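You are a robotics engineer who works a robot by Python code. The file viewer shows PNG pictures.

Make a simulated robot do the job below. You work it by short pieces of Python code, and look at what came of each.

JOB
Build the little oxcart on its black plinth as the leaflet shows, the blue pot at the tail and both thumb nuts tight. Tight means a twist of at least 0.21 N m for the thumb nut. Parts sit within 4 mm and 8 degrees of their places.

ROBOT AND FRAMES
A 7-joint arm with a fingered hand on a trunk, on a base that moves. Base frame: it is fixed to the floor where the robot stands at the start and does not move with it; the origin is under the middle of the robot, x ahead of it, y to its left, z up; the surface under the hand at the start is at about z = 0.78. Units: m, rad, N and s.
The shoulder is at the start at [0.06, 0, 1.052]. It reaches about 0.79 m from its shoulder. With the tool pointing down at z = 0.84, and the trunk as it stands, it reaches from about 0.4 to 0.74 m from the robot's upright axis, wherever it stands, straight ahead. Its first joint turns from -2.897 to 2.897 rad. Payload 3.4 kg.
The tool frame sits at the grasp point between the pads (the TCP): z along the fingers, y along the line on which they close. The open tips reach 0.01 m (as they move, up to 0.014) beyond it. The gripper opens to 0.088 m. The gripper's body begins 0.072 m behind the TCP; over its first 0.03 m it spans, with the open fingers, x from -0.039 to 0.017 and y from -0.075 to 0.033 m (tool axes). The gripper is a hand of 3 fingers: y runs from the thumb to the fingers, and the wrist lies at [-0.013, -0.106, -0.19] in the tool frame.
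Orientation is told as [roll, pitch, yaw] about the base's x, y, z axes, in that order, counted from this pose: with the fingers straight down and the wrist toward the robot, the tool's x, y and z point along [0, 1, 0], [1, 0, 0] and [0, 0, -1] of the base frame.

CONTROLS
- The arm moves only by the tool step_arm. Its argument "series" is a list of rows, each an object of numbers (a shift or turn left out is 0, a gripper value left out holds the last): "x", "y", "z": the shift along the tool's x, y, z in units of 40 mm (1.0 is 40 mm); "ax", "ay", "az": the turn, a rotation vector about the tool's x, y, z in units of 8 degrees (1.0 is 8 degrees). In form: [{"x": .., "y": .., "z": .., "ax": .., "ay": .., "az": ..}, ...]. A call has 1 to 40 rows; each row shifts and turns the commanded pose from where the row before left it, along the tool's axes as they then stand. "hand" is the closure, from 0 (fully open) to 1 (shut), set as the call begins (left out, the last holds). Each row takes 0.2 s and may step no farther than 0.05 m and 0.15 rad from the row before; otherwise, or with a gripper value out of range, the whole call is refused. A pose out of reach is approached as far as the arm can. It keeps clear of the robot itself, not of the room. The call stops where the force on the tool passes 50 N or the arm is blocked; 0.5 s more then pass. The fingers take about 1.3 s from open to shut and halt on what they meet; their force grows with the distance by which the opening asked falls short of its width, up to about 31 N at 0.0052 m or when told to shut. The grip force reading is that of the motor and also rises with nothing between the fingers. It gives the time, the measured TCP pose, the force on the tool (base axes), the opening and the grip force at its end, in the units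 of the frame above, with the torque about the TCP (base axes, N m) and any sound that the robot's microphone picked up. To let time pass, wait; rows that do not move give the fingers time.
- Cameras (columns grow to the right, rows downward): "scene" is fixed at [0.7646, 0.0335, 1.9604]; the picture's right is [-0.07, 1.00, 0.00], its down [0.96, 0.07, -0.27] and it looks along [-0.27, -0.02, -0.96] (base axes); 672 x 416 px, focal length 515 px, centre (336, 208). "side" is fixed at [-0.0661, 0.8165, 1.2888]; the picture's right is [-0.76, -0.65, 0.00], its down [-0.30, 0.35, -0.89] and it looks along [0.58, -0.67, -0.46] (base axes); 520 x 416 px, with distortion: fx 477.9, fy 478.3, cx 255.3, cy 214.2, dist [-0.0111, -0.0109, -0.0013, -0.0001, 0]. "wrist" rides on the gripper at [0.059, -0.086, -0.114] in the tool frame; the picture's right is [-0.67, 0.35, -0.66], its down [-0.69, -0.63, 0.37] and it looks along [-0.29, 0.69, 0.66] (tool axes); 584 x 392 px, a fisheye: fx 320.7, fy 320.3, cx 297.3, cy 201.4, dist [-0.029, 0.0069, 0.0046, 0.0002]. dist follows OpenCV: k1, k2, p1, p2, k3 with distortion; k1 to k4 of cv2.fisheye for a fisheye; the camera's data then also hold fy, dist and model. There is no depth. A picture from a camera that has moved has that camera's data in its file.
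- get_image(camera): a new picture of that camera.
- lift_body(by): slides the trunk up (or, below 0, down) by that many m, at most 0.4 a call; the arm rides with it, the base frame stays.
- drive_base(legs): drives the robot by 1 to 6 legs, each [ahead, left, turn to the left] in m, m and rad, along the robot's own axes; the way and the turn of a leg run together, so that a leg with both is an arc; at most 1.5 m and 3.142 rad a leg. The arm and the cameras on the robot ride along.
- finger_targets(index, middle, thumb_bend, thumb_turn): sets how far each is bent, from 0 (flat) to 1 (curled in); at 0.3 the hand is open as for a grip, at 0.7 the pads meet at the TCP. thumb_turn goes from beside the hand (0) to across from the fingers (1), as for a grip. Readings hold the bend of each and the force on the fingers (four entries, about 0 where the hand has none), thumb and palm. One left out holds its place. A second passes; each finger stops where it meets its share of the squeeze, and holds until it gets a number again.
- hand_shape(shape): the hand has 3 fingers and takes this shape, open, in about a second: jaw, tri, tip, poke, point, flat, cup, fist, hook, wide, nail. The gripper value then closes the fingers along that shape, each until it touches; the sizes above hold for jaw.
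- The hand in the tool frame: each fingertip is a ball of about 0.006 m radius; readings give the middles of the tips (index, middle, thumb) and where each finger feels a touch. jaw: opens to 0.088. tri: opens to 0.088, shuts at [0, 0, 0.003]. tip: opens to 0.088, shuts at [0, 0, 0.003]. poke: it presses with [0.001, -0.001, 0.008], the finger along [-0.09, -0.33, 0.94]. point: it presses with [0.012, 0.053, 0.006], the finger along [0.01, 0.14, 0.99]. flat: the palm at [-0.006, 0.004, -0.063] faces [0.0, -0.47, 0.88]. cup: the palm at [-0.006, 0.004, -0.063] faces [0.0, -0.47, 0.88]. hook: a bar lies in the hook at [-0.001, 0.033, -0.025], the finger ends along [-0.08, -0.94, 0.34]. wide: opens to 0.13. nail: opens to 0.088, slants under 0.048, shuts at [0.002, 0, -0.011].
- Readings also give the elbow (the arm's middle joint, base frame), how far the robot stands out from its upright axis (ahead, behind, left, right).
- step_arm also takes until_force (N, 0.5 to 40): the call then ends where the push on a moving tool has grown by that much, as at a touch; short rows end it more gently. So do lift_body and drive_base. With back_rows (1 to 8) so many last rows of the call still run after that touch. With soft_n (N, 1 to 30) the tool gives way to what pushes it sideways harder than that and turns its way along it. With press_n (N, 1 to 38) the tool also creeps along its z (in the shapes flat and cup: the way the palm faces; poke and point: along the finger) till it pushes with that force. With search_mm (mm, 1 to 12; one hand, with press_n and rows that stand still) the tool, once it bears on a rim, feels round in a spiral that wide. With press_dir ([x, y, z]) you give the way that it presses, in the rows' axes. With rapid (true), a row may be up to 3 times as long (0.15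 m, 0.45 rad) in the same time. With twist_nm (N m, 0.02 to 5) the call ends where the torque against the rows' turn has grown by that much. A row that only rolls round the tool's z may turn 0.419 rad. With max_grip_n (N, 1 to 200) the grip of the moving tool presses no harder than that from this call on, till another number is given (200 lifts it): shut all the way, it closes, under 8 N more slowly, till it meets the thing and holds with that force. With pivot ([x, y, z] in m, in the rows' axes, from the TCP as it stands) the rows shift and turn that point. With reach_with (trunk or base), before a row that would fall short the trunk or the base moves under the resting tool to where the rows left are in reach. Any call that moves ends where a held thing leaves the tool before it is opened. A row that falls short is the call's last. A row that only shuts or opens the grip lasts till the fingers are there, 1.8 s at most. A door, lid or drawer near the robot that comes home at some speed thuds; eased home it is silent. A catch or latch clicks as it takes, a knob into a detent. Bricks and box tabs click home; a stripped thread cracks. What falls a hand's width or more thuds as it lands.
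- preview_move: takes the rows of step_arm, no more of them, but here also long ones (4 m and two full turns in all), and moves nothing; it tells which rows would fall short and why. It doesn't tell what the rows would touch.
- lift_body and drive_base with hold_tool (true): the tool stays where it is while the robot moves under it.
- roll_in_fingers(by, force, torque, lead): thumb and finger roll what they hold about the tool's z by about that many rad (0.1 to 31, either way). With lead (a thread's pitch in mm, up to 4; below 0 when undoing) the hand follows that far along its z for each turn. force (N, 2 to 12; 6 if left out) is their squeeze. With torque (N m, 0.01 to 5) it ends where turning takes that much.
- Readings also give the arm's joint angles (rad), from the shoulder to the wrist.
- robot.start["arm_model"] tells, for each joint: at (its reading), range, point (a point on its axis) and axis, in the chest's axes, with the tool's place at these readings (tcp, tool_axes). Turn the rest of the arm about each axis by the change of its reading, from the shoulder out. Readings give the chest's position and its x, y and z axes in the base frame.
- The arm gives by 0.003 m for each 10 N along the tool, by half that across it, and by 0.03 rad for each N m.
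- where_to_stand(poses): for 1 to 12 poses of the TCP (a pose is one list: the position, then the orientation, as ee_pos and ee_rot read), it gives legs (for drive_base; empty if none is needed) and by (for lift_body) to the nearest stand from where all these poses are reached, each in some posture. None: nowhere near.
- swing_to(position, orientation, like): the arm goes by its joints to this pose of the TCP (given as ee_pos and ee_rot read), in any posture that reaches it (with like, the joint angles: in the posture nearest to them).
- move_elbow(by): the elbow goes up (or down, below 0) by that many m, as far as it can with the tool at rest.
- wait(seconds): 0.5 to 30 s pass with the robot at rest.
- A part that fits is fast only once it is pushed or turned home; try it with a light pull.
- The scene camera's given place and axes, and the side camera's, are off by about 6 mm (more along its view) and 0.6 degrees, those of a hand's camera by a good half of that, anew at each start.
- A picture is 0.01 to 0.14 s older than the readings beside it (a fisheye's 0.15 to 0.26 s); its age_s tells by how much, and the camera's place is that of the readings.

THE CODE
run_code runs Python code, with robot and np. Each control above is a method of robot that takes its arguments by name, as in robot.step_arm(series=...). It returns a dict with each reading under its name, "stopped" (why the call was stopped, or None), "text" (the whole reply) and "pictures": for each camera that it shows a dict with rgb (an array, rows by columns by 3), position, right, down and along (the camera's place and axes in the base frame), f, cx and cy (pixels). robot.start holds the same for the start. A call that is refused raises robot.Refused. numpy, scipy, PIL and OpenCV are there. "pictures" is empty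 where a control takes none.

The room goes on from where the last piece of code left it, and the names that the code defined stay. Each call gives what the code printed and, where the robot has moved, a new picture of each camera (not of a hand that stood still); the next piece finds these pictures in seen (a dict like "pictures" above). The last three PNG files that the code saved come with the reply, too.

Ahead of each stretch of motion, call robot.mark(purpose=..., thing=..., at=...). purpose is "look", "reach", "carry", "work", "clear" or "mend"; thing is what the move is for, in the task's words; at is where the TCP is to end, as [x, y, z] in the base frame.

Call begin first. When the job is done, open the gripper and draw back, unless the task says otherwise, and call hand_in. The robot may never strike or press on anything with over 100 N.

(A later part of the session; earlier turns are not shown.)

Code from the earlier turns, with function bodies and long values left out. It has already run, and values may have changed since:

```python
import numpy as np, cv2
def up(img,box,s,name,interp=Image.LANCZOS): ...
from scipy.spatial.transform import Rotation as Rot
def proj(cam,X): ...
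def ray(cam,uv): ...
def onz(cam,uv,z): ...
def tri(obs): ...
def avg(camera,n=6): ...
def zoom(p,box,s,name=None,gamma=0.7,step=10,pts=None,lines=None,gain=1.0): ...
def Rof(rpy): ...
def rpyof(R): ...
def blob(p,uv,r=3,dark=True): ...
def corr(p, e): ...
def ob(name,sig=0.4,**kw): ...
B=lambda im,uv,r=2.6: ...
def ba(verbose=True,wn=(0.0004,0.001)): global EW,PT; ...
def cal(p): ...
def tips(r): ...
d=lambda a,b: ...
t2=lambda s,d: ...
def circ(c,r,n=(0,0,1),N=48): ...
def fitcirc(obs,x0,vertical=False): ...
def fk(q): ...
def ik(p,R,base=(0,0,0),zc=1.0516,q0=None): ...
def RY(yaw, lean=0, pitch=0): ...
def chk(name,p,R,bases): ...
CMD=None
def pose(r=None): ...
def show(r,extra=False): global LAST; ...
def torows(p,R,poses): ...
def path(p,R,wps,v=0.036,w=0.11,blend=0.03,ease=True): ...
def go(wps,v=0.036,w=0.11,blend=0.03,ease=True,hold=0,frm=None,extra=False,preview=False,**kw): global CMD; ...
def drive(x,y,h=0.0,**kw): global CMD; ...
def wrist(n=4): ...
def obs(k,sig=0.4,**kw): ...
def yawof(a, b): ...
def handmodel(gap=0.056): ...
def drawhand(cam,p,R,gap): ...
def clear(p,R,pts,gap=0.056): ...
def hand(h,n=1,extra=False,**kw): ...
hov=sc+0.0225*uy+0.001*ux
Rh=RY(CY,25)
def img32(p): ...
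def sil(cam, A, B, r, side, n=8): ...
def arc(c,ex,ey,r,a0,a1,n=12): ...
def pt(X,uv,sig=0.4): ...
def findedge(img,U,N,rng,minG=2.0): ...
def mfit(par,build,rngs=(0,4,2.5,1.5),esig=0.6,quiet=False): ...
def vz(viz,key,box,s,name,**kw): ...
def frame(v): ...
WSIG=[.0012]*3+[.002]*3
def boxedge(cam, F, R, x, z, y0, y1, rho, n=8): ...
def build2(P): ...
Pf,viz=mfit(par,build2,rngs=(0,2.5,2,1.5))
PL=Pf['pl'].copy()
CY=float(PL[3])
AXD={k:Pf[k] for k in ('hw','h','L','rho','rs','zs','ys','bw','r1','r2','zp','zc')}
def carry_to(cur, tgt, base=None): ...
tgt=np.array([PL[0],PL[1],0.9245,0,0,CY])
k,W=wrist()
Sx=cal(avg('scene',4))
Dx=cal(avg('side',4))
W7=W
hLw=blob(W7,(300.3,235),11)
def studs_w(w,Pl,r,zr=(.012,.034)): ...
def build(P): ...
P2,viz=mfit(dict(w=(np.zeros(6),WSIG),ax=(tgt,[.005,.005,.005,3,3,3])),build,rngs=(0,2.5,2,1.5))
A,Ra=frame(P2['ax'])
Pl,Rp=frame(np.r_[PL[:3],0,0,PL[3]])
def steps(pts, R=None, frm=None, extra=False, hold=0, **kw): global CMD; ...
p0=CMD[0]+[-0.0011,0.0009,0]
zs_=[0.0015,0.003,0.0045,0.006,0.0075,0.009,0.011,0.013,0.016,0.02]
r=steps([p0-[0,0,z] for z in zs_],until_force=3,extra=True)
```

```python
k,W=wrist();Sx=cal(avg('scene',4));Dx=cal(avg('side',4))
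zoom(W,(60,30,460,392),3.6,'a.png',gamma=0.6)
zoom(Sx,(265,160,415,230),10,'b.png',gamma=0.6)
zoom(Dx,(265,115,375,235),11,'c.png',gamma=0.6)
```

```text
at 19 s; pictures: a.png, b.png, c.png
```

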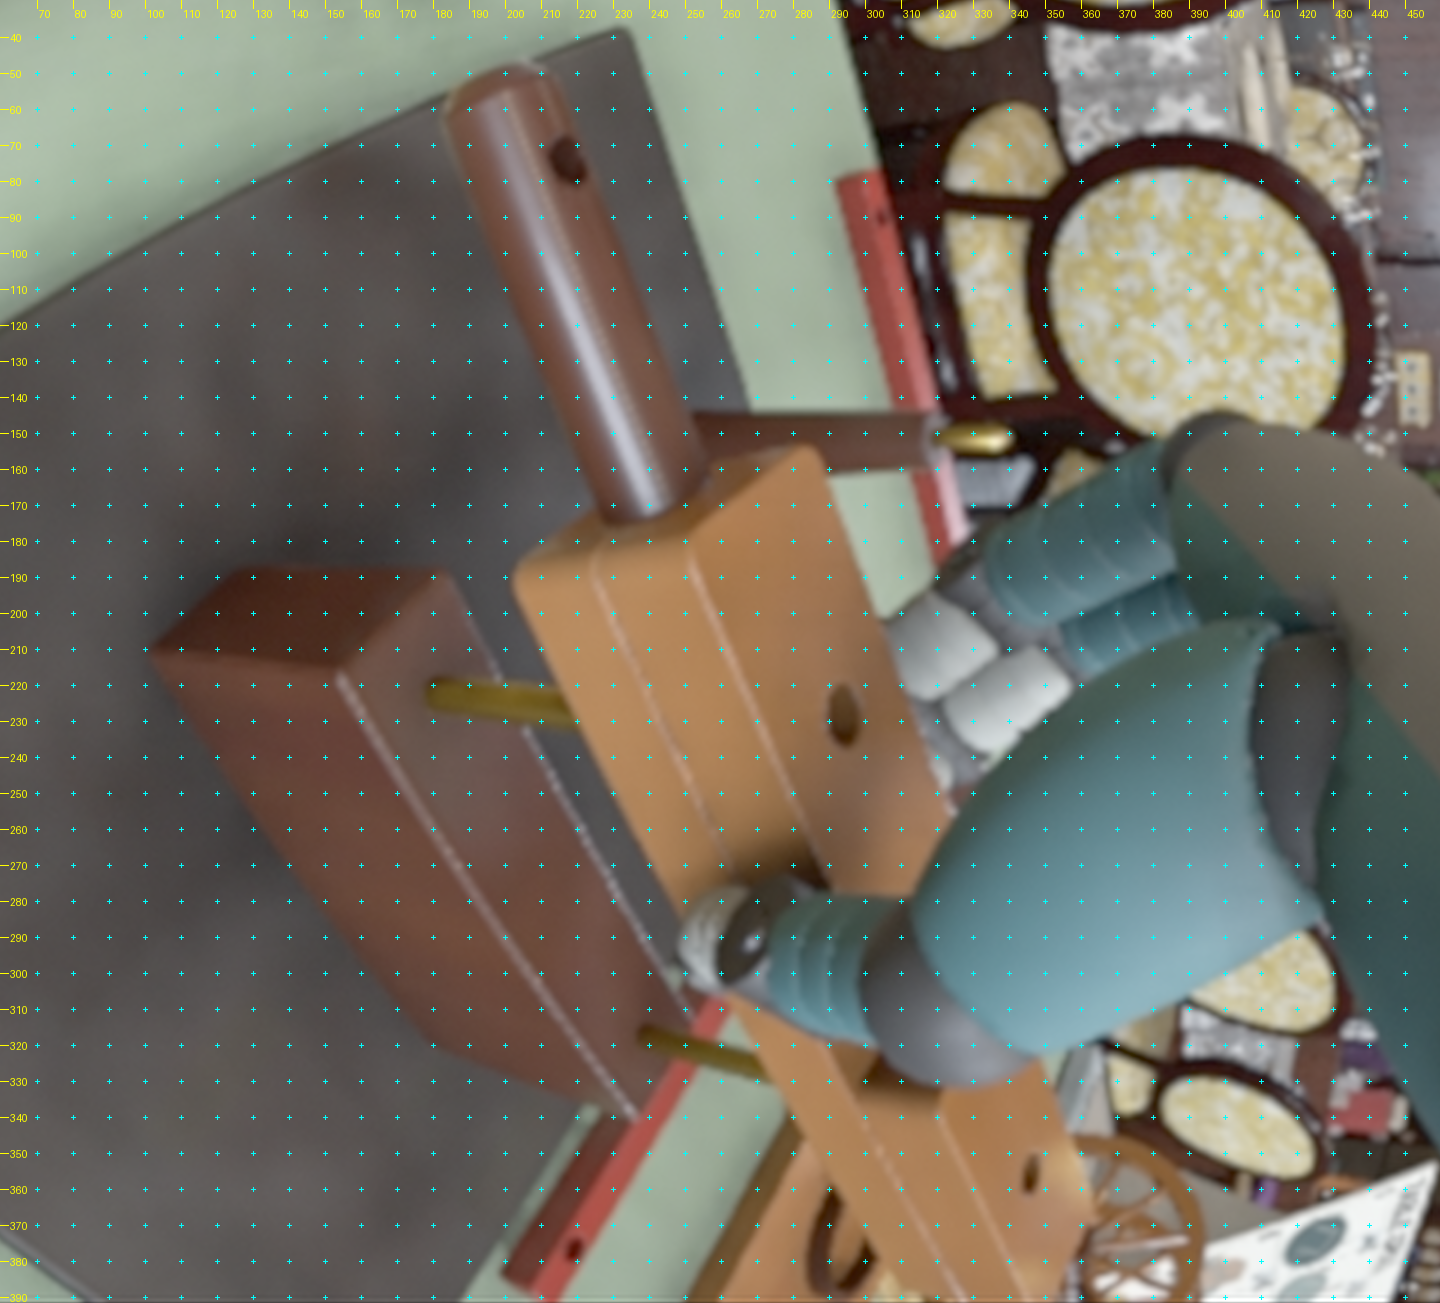

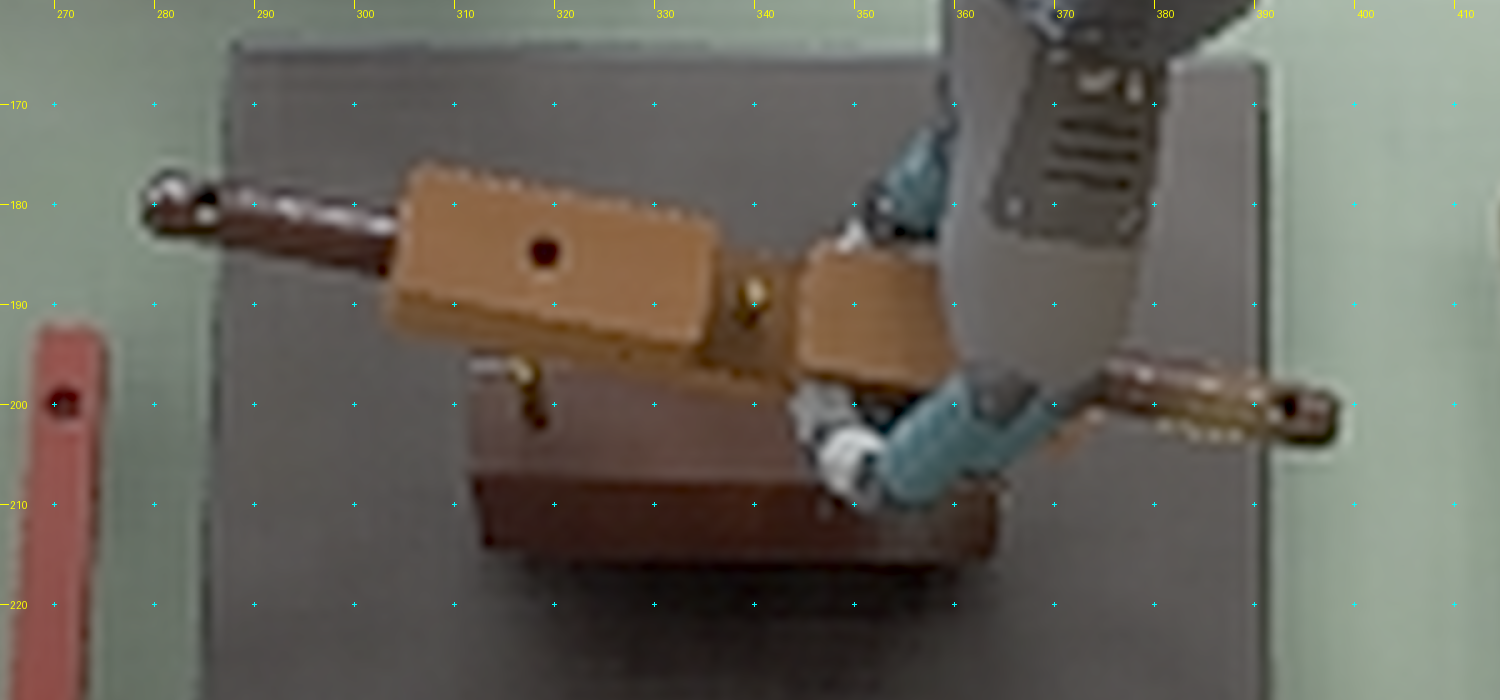

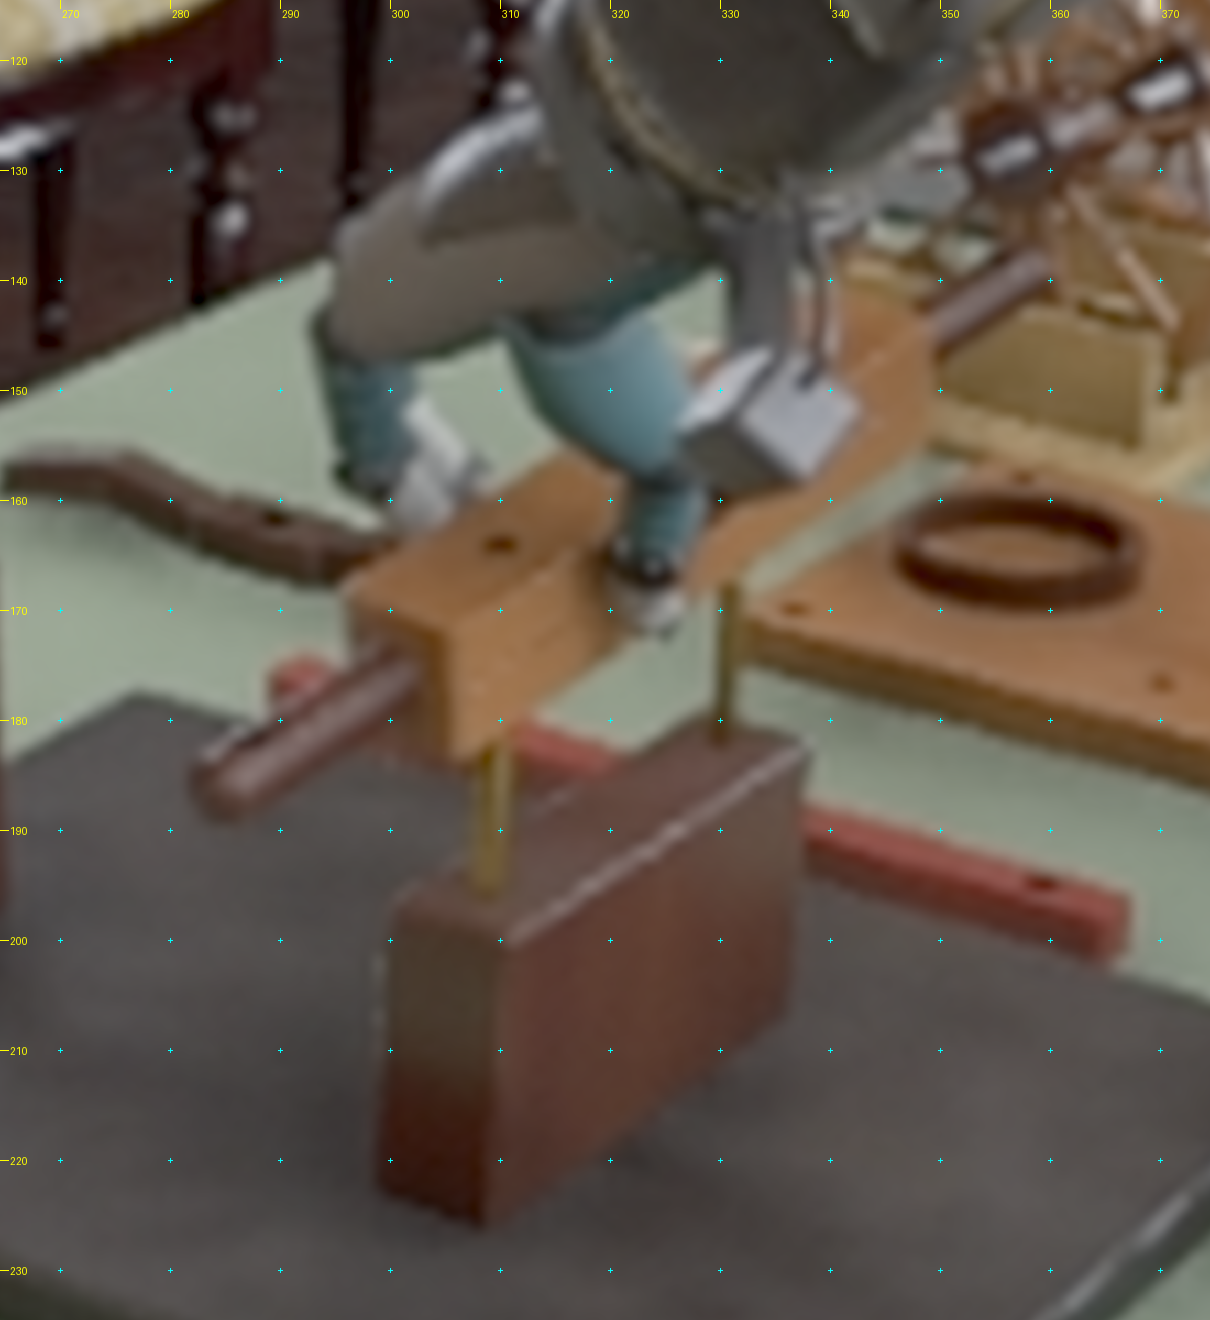

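```python
def axle_prims(w,A,Ra,P,ends=True):
    hw,h,L,rho,rs,zs=P['hw'],P['h'],P['L'],P['rho'],P['rs'],P['zs']
    return [sil(w,A(0,.082,zs),A(0,.12,zs),rs,1),sil(w,A(0,.082,zs),A(0,.12,zs),rs,-1),
        boxedge(w,A,Ra,(-hw,-1),(0,-1),.07,.035,rho),boxedge(w,A,Ra,(-hw,-1),(0,-1),-.005,-.06,rho),boxedge(w,A,Ra,(hw,1),(h,1),.07,.035,rho),
        sil(w,A(hw-rho,L-rho,.018),A(hw-rho,L-rho,.023),rho,Ra@[1,1,0],3),sil(w,A(-hw+.003,L-rho,rho),A(-.002,L-rho,rho),rho,Ra@[0,1,-1],3)]
def fit_axle(W,Sx,Dx,init,wp,sp,dp,zr=(.012,.034),rngs=(0,2.5,2,1.5)):
    def build(P):
        P={**AXD,**P};w=corr(W,P['w']);A,Ra=frame(P['ax']);Pl,Rp=frame(np.r_[PL[:3],0,0,PL[3]]);h,rs,zs=P['h'],P['rs'],P['zs']
        X={'hL':A(0,.045,h),'hR':A(0,-.045,h),'spL':A(0,P['ys'],zs+rs*0.95),'spR':A(0,-P['ys'],zs+rs*0.95),'c':A(0,0,P['zc']),'post':Pl(.16,0,P['zp']),'sLb':Pl(0,.045,0),'sRb':Pl(0,-.045,0),**{n:PT[n] for n in ('r1a','r2b','pl3')}}
        mk=lambda o:[pt(X[n],v[:2],v[2]) for n,v in o.items()]
        pw=mk(wp)+axle_prims(w,A,Ra,P)+(studs_w(w,Pl,.0029,zr) if zr else [])+[boxedge(w,Pl,Rp,(P['bw'],1),(0,1),.02,-.02,.0015)]
        s=corr(Sx,np.r_[Pf['s'],0,0,0,0]);dd=corr(Dx,np.r_[Pf['d'],0,0,0,0])
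        return [('W',w,pw),('S',s,mk(sp)),('D',dd,mk(dp))]
    P2,viz=mfit(dict(w=(np.zeros(6),[.0012]*3+[.004]*3),ax=(init,[.005,.005,.005,5,5,5])),build,rngs=rngs)
    A,Ra=frame(P2['ax']);Pl,Rp=frame(np.r_[PL[:3],0,0,PL[3]])
    for y in (.045,-.045): print('hole mouth - stud tip',(A(0,y,0)-Pl(0,y,.058))*1000)
    return P2,viz
bl=lambda im,u,v,r_,s:(*blob(im,(u,v),r_),s)
P3,viz=fit_axle(W,Sx,Dx,[0.437,0.006,0.912,-7,0,-6],dict(hL=bl(W,294,228,11,.5),hR=(346,355.3,.7),spL=(217.3,73.7,1.2),post=(341,151.7,1),sLb=(180.5,222.5,1),sRb=(239,317,1),r1a=bl(W,219.3,376.7,4.5,1),r2b=(304.5,89.7,1)),
   dict(hR=bl(Sx,319,184.7,2.8,.25),c=(340,189,.6),spL=(393.5,200,.5),spR=(285.3,179.7,.6)),dict(hL=(310,164,.4),spL=(287.5,181.3,.8)),zr=(.006,.02))
vz(viz,'W',(80,30,380,392),3,'a.png')
def rel(objpose,cam):
    F,Ra=frame(objpose);Rc=np.array([cam['right'],cam['down'],cam['along']]).T;return Rc.T@(F(0,0,0)-cam['position']),Rc.T@Ra
a=rel(P2['ax'],corr(W7,P2['w']));b=rel(P3['ax'],corr(W,P3['w']))
Rc=np.array([W['right'],W['down'],W['along']]).T;p,R=pose()
rv=Rot.from_matrix(b[1]@a[1].T).as_rotvec();print('in-hand turn, base axes',np.degrees(Rc@rv),'tool',np.degrees(R.T@Rc@rv))
```

```text
W [[0.0, -1.3], [-0.4, 0.3], [-0.3, -0.9], [-1.1, -0.8], [0.5, -0.2], [0.6, 0.6], [0.3, 0.0], [0.3, -0.0], -0.03, 0.03, 0.04, -0.08, 0.16, -0.17, -0.24, 0.07, -0.46, -0.35, 0.23, -0.0]
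S [[-0.0, -0.1], [0.1, 0.1], [-0.2, -0.5], [-0.1, 0.3]]
D [[-0.1, -0.2], [-0.2, 0.1]]
  w [-0.0012 -0.001  -0.0004 -0.0007 -0.0029 -0.0002] +- [0.0006 0.0004 0.0005 0.002  0.0025 0.0025]
  ax [ 0.4362  0.0043  0.9118 -8.1202 -3.1266 -3.447 ] +- [0.0003 0.0003 0.0004 0.2286 0.7878 0.2419]
hole mouth - stud tip [  1.5086  -1.2072 -14.8109]
hole mouth - stud tip [-9.4816 -0.2377 -2.1173]
in-hand turn, base axes [-7.985  -3.1338 -6.8061] tool [ 1.3839 -8.0408  7.3031]
at 19 s; pictures: a.png
```

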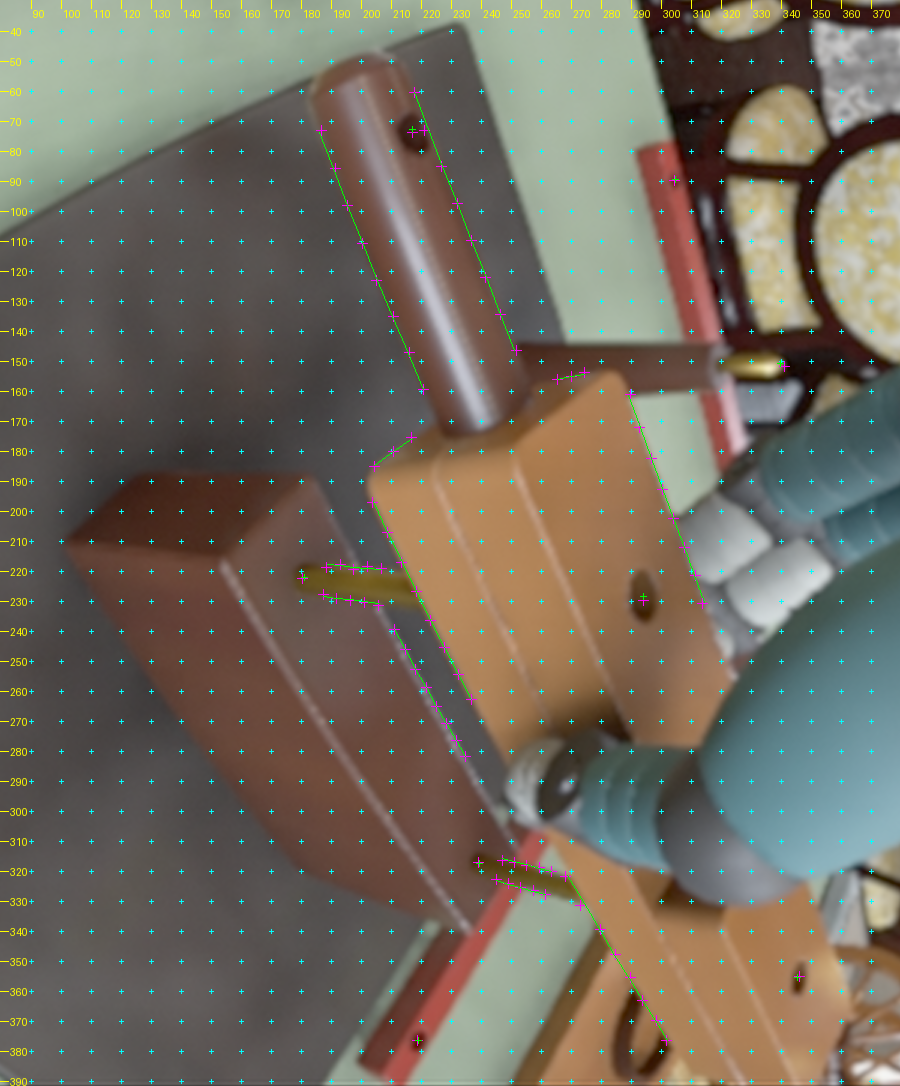

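```python
Rax=RY(CY,25) if False else None
p7=p0+[0.0011,-0.0009,0]
Rcmd=carry_to(Pf['ax'],tgt,base=(hov,Rh))[1]
CMD=(p0-[0,0,0.018],Rcmd)
def turn_about(pR,c,rv_deg,shift=(0,0,0)):
    dR=Rot.from_rotvec(np.radians(rv_deg)).as_matrix();c=np.array(c,float)
    return (c+dR@(pR[0]-c)+np.array(shift),dR@pR[1])
Pl,Rp=frame(np.r_[PL[:3],0,0,PL[3]]);sL=Pl(0,.045,.05);sR=Pl(0,-.045,.05)
robot.mark(purpose='mend',thing='axle beam',at=[float(p7[0]),float(p7[1]),0.877])
r=go([turn_about((p7+[0.0002,0.0007,-0.010],Rcmd),sL,(0,0,1.5))],v=0.003,ease=False)
print(r['finger forces'],r['fingertips'])
k,W=wrist();Sx=cal(avg('scene',4));Dx=cal(avg('side',4))
zoom(W,(60,30,460,392),3.6,'a.png',gamma=0.6)
zoom(Sx,(265,160,415,230),10,'b.png',gamma=0.6)
zoom(Dx,(265,115,375,235),11,'c.png',gamma=0.6)
```

```text
t 20.4 stop None pos [0.4394, 0.0289, 0.9305] rpy [-28.76   1.78   7.05] F [0.4, 2.4, -0.9] T [0.06, 0.0, -0.05] gap 0.0171 grip 30.8 q [-1.59  0.47 -0.65  1.88 -0.64  0.9   1.12]
  rows 3 err mm [-2.  -0.3  0.8] deg [ 0.04  0.16 -0.21]
[19.8, 10.2, 0.0, 0.1, 30.0, 0.0] [[0.0036, 0.0161, 0.0037], [-0.0085, 0.0156, 0.0042], [-0.0006, -0.0178, 0.0017]]
at 20 s; pictures: scene, wrist, side, a.png, b.png, c.png
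```

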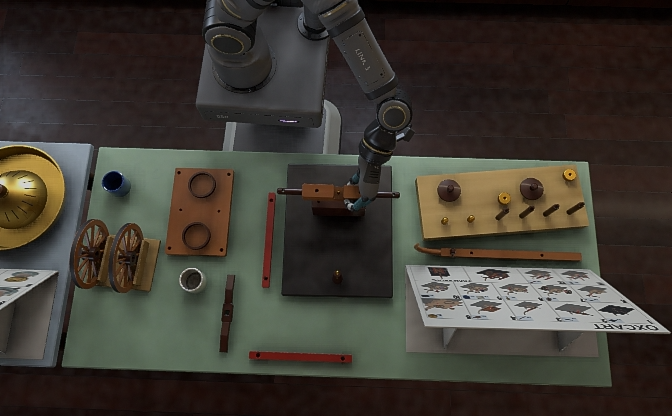

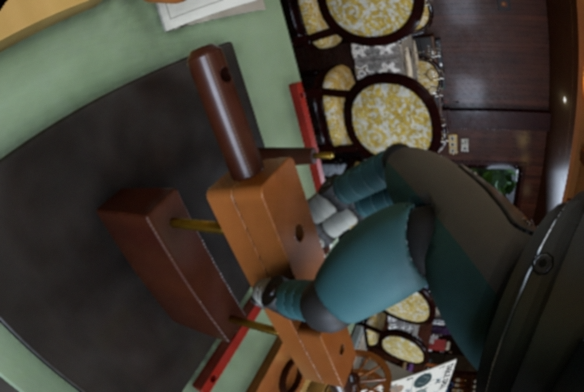

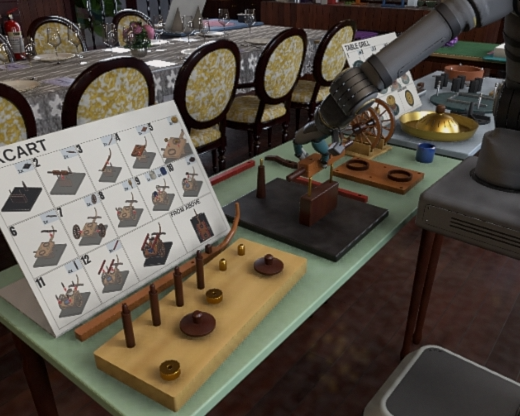

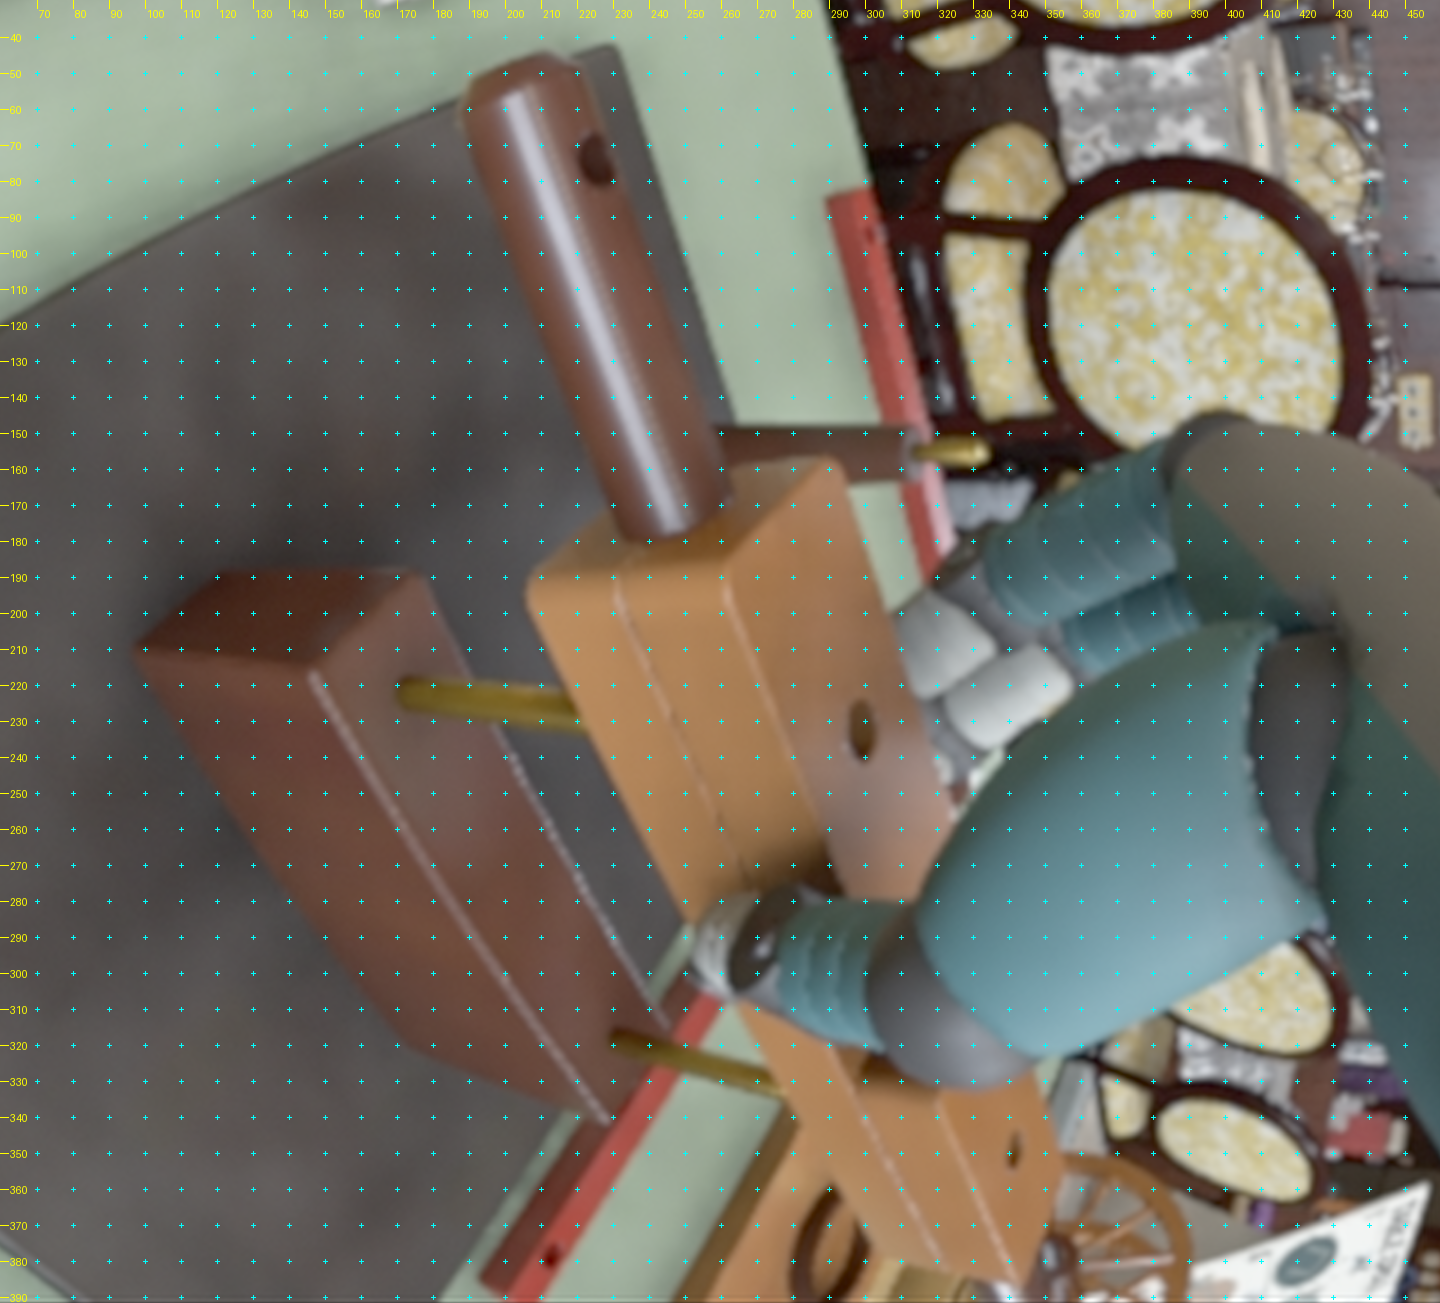

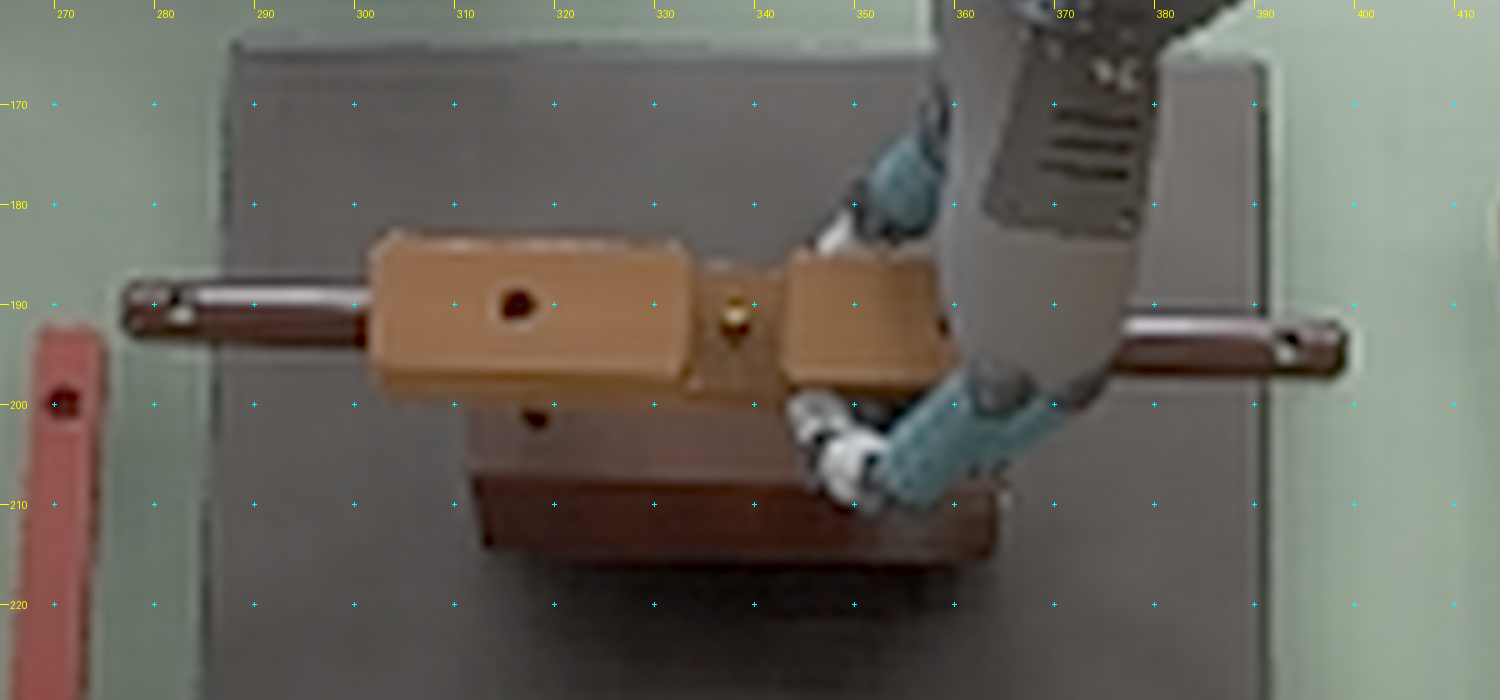

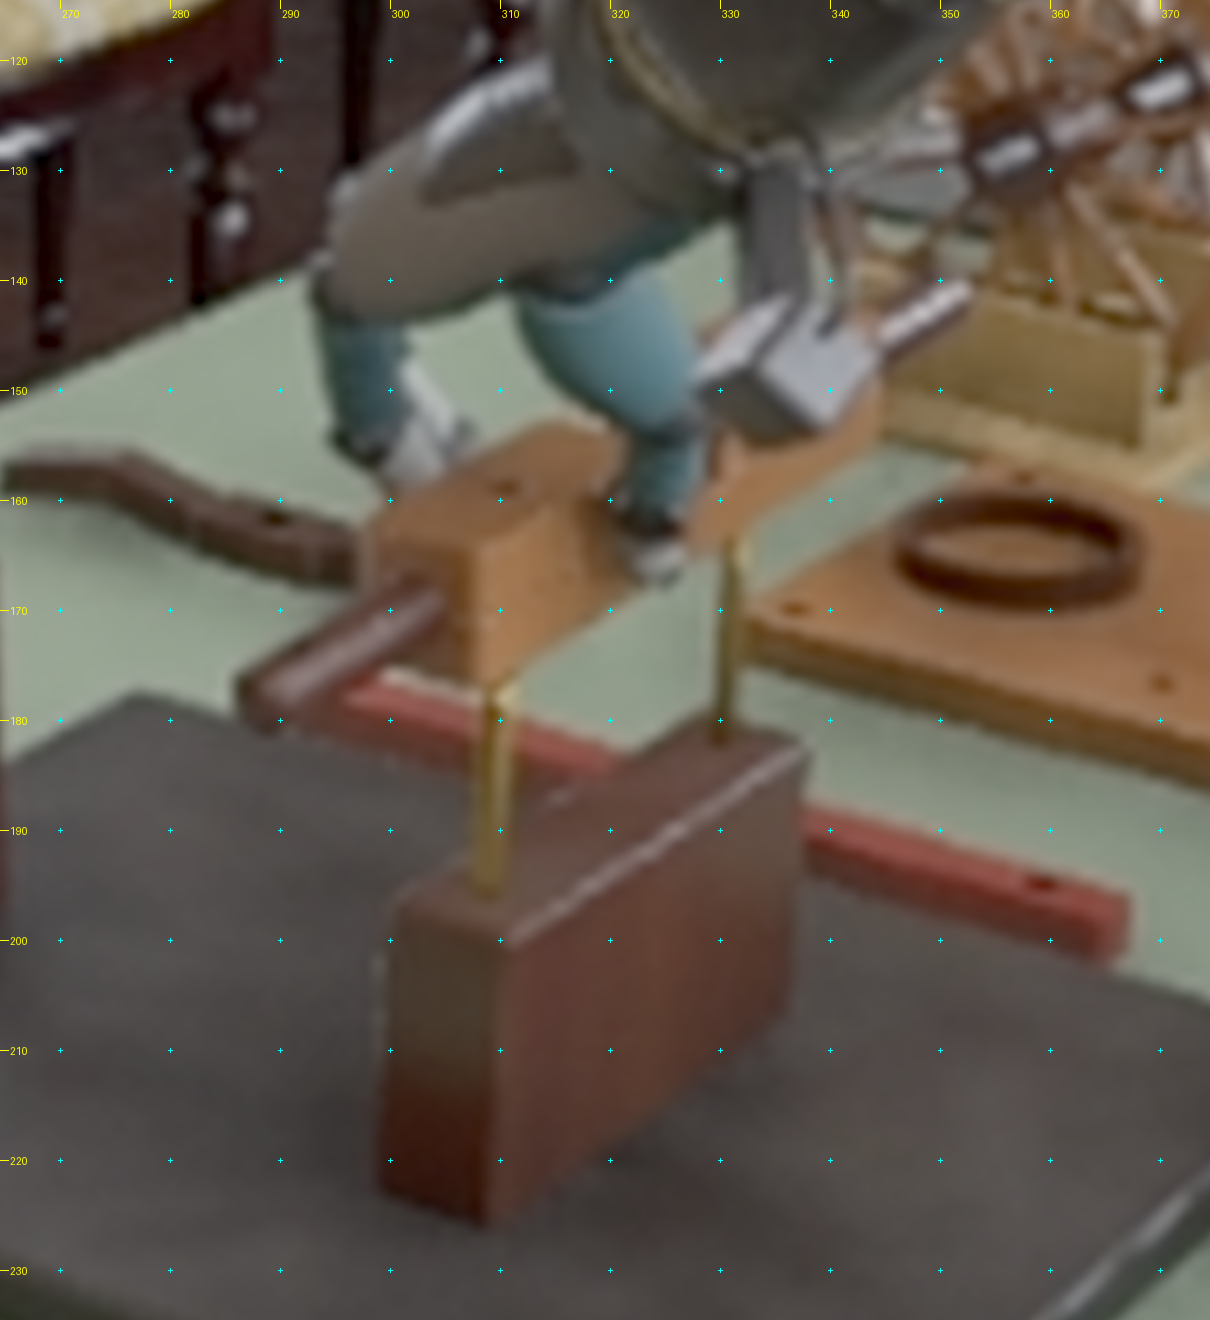

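```python
P4,viz=fit_axle(W,Sx,Dx,[0.441,0.004,0.916,-2,-1,2],dict(hL=bl(W,299,233,11,.5),hR=(341.3,349,.7),spL=(225.3,73.7,1.2),post=(334.5,155.3,1),sLb=(173,222,1),sRb=(231.5,318,1),r1a=bl(W,212.7,378.3,4.5,1),r2b=(301.3,94,1)),
   dict(hR=bl(Sx,316.3,190,2.8,.25),c=(338,191,.6),spL=(393.3,193.5,.5),spR=(282.5,189.5,.6)),dict(hL=(310.7,158.8,.4)),zr=(.006,.028))
print(r['contact_force'],r['torque'])
```

```text
W [[0.2, -0.1], [-1.4, -2.6], [0.1, 0.0], [-0.6, -0.5], [-0.2, -0.2], [0.0, 0.6], [0.8, 0.6], [0.6, 1.2], -0.01, -0.01, -0.17, 0.3, 0.1, -0.19, -0.11, 0.05, 0.22, -0.2, 0.13, -0.1]
S [[0.3, -0.6], [0.3, 0.1], [0.1, 1.1], [0.2, -0.7]]
D [[-0.1, 0.9]]
  w [-0.0002 -0.0016  0.0005 -0.     -0.0048  0.0035] +- [0.0006 0.0004 0.0005 0.0021 0.0026 0.0025]
  ax [ 0.4407  0.0036  0.9147 -2.3283 -0.3269  1.9259] +- [0.0004 0.0003 0.0004 0.2665 0.762  0.2434]
hole mouth - stud tip [ 1.4816 -1.4173 -7.3306]
hole mouth - stud tip [-0.4581 -1.4286 -3.6744]
[0.4, 2.4, -0.9] [0.06, 0.0, -0.05]
at 20 s; pictures: none, as the robot has not moved
```

```python
a=turn_about(CMD,sL,(0,0,1.2),(0,0.0013,0))
r=go([a,(a[0]-[0,0,0.006],a[1])],v=0.0015,w=0.012,ease=False,blend=0.0,until_force=4)
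print(r['finger forces'],r['fingertips'])
k,W=wrist();Sx=cal(avg('scene',4));Dx=cal(avg('side',4))
zoom(W,(60,30,460,392),3.6,'a.png',gamma=0.6)
zoom(Sx,(265,160,415,230),10,'b.png',gamma=0.6)
```

```text
t 22.0 stop None pos [0.4421, 0.0309, 0.9257] rpy [-28.82   1.66   8.19] F [-2.0, 1.2, 0.1] T [-0.01, 0.01, -0.11] gap 0.0171 grip 30.7 q [-1.58  0.48 -0.64  1.88 -0.65  0.87  1.12]
  rows 6 err mm [0.3 0.3 2. ] deg [-0.    0.04 -0.26]
[19.7, 9.9, 0.0, 0.1, 31.2, 0.1] [[0.0036, 0.0161, 0.0037], [-0.0085, 0.0156, 0.0042], [-0.0006, -0.0178, 0.0017]]
at 22 s; pictures: scene, wrist, side, a.png, b.png
```

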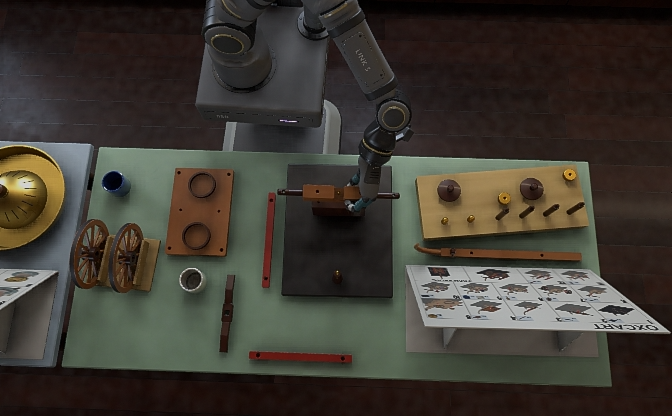

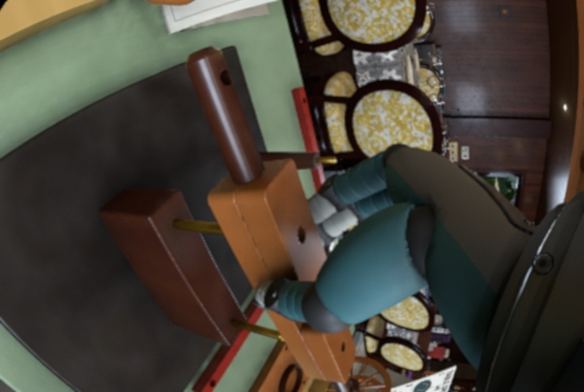

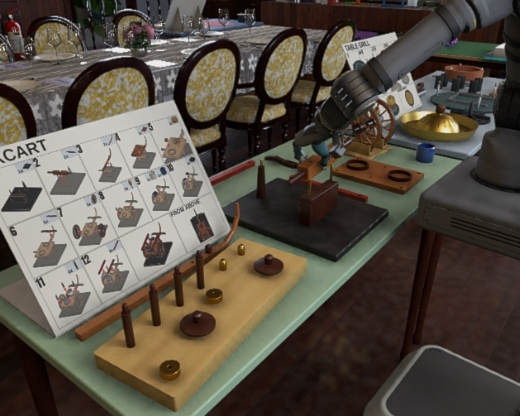

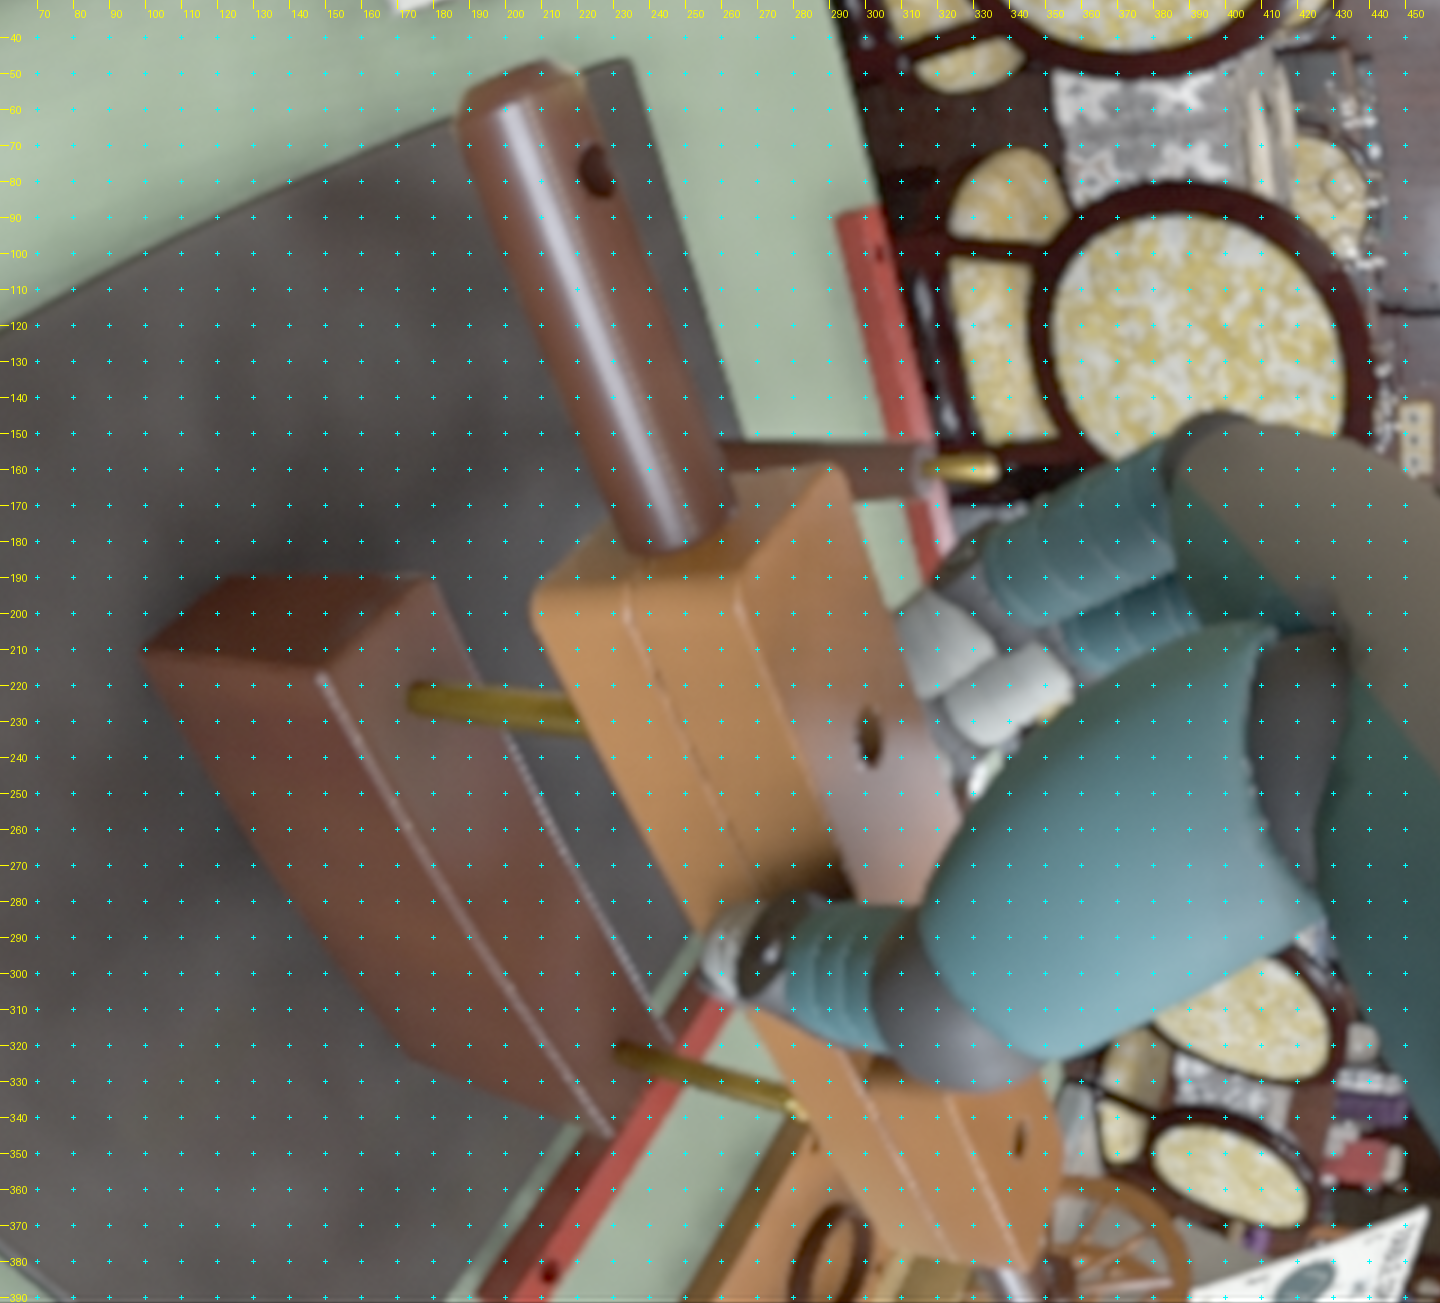

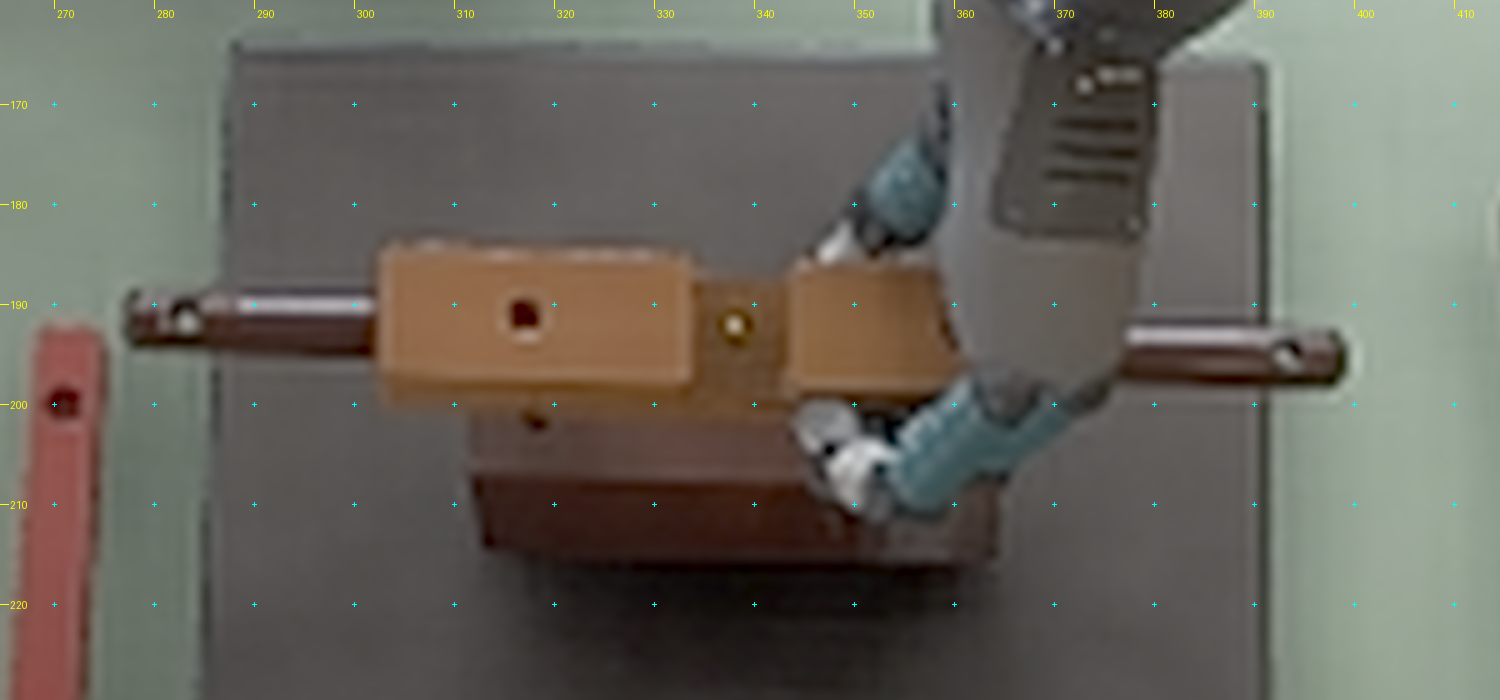

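```python
P5,viz=fit_axle(W,Sx,Dx,[0.441,0.004,0.911,-2,-1,2],dict(hL=bl(W,301,234,11,.5),hR=(343,346,.7),spL=(225.7,77,1.2),post=(337,160,1),sLb=(175,223.3,1),sRb=(232.5,321.5,1),r1a=bl(W,212.3,382.7,4.5,1),r2b=(304,100,1)),
   dict(hR=bl(Sx,317,191,2.8,.25),c=(338,192,.6)),dict(hL=(310.5,161,2)),zr=(.006,.028))
robot.mark(purpose='carry',thing='axle beam',at=[float(p7[0]),float(p7[1]),0.877])
a=turn_about(CMD,sL,(1.5,0,-1.2),(0,0.0002,-0.004))
r=go([a,(a[0]-[0,0,0.022],a[1])],v=0.003,w=0.015,ease=False,blend=0.0,until_force=5,hold=2)
print(r['finger forces'],r.get('mean force'))
```

```text
W [[-0.1, -0.0], [0.0, -0.1], [-0.7, -0.5], [-0.5, -0.6], [0.8, -0.0], [0.2, 0.6], [0.4, 0.3], [0.0, 0.0], 0.26, -0.2, -0.12, 0.07, 0.08, 0.15, -0.12, 0.16, -0.07, -0.27, 0.15, 0.03]
S [[-0.3, 0.0], [0.4, -0.0]]
D [[-0.1, -0.6]]
  w [-0.     -0.0017 -0.002   0.0008 -0.0001  0.0008] +- [0.0006 0.0004 0.0005 0.0021 0.0026 0.0025]
  ax [ 0.4415  0.0036  0.9137 -2.9987  1.5239  3.7395] +- [0.0004 0.0003 0.0004 0.2568 0.7451 0.245 ]
hole mouth - stud tip [ 0.8004 -1.5567 -8.8971]
hole mouth - stud tip [ 1.8461 -1.3696 -4.1905]
t 24.7 stop None pos [0.4422, 0.0303, 0.8998] rpy [-27.33   1.49   7.45] F [-1.8, 0.4, -0.1] T [0.03, -0.03, -0.02] gap 0.0178 grip 31.4 q [-1.57  0.53 -0.63  1.9  -0.64  0.8   1.18]
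  rows 12 err mm [ 0.8 -0.1  2.6] deg [-0.    0.07  0.15]
[20.3, 9.3, 0.0, 0.0, 31.7, 0.0] [-1.8, -0.39, -0.21]
at 25 s; pictures: scene, wrist, side
```

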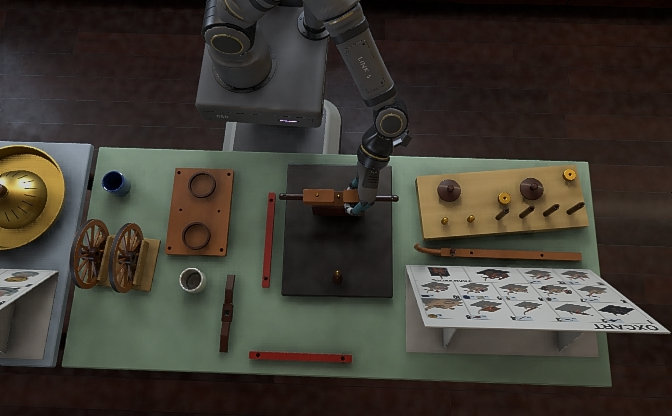

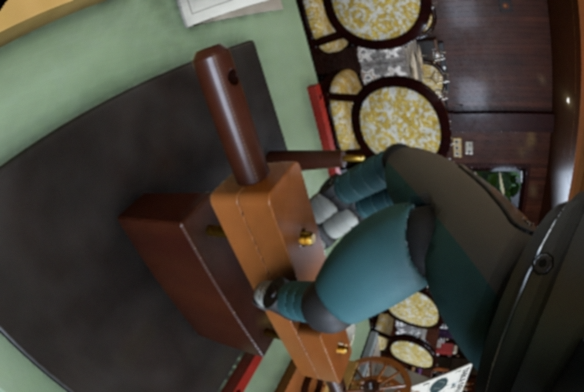

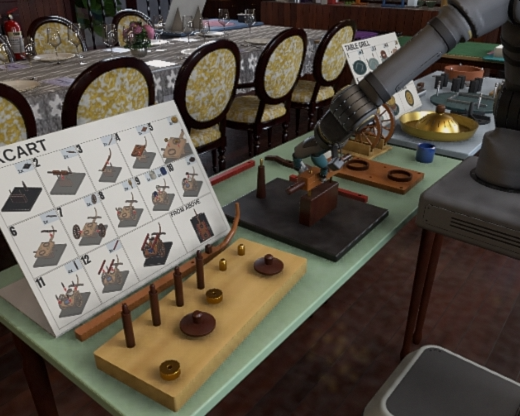

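```python
p0=CMD[0]+[-0.0007,0,0]
r=steps([p0-[0,0,z] for z in (0.004,0.008,0.012,0.016,0.019,0.021,0.023,0.0245,0.026,0.0275,0.029,0.0305)],until_force=6,hold=2)
k,W=wrist();Sx=cal(avg('scene',4));Dx=cal(avg('side',4))
zoom(W,(100,30,460,392),3.6,'a.png',gamma=0.6)
zoom(Dx,(265,135,375,235),11,'c.png',gamma=0.6)
```

```text
t 27.6 stop stopped in row 12: the force on the tool changed by as much as was asked; the commanded pose now lies on the row's line, as far along as the tool got pos [0.4411, 0.0289, 0.8739] rpy [-27.33   1.49   7.45] F [1.4, -0.1, 1.4] T [0.03, -0.03, -0.02] gap 0.0181 grip 31.2 q [-1.57  0.6  -0.62  1.91 -0.64  0.75  1.23]
  err mm [ 0.4 -1.5  7.2] ff [20.9, 10.8, 0.0, 0.0, 31.1, 0.1] meanF None
at 28 s; pictures: scene, wrist, side, a.png, c.png
```

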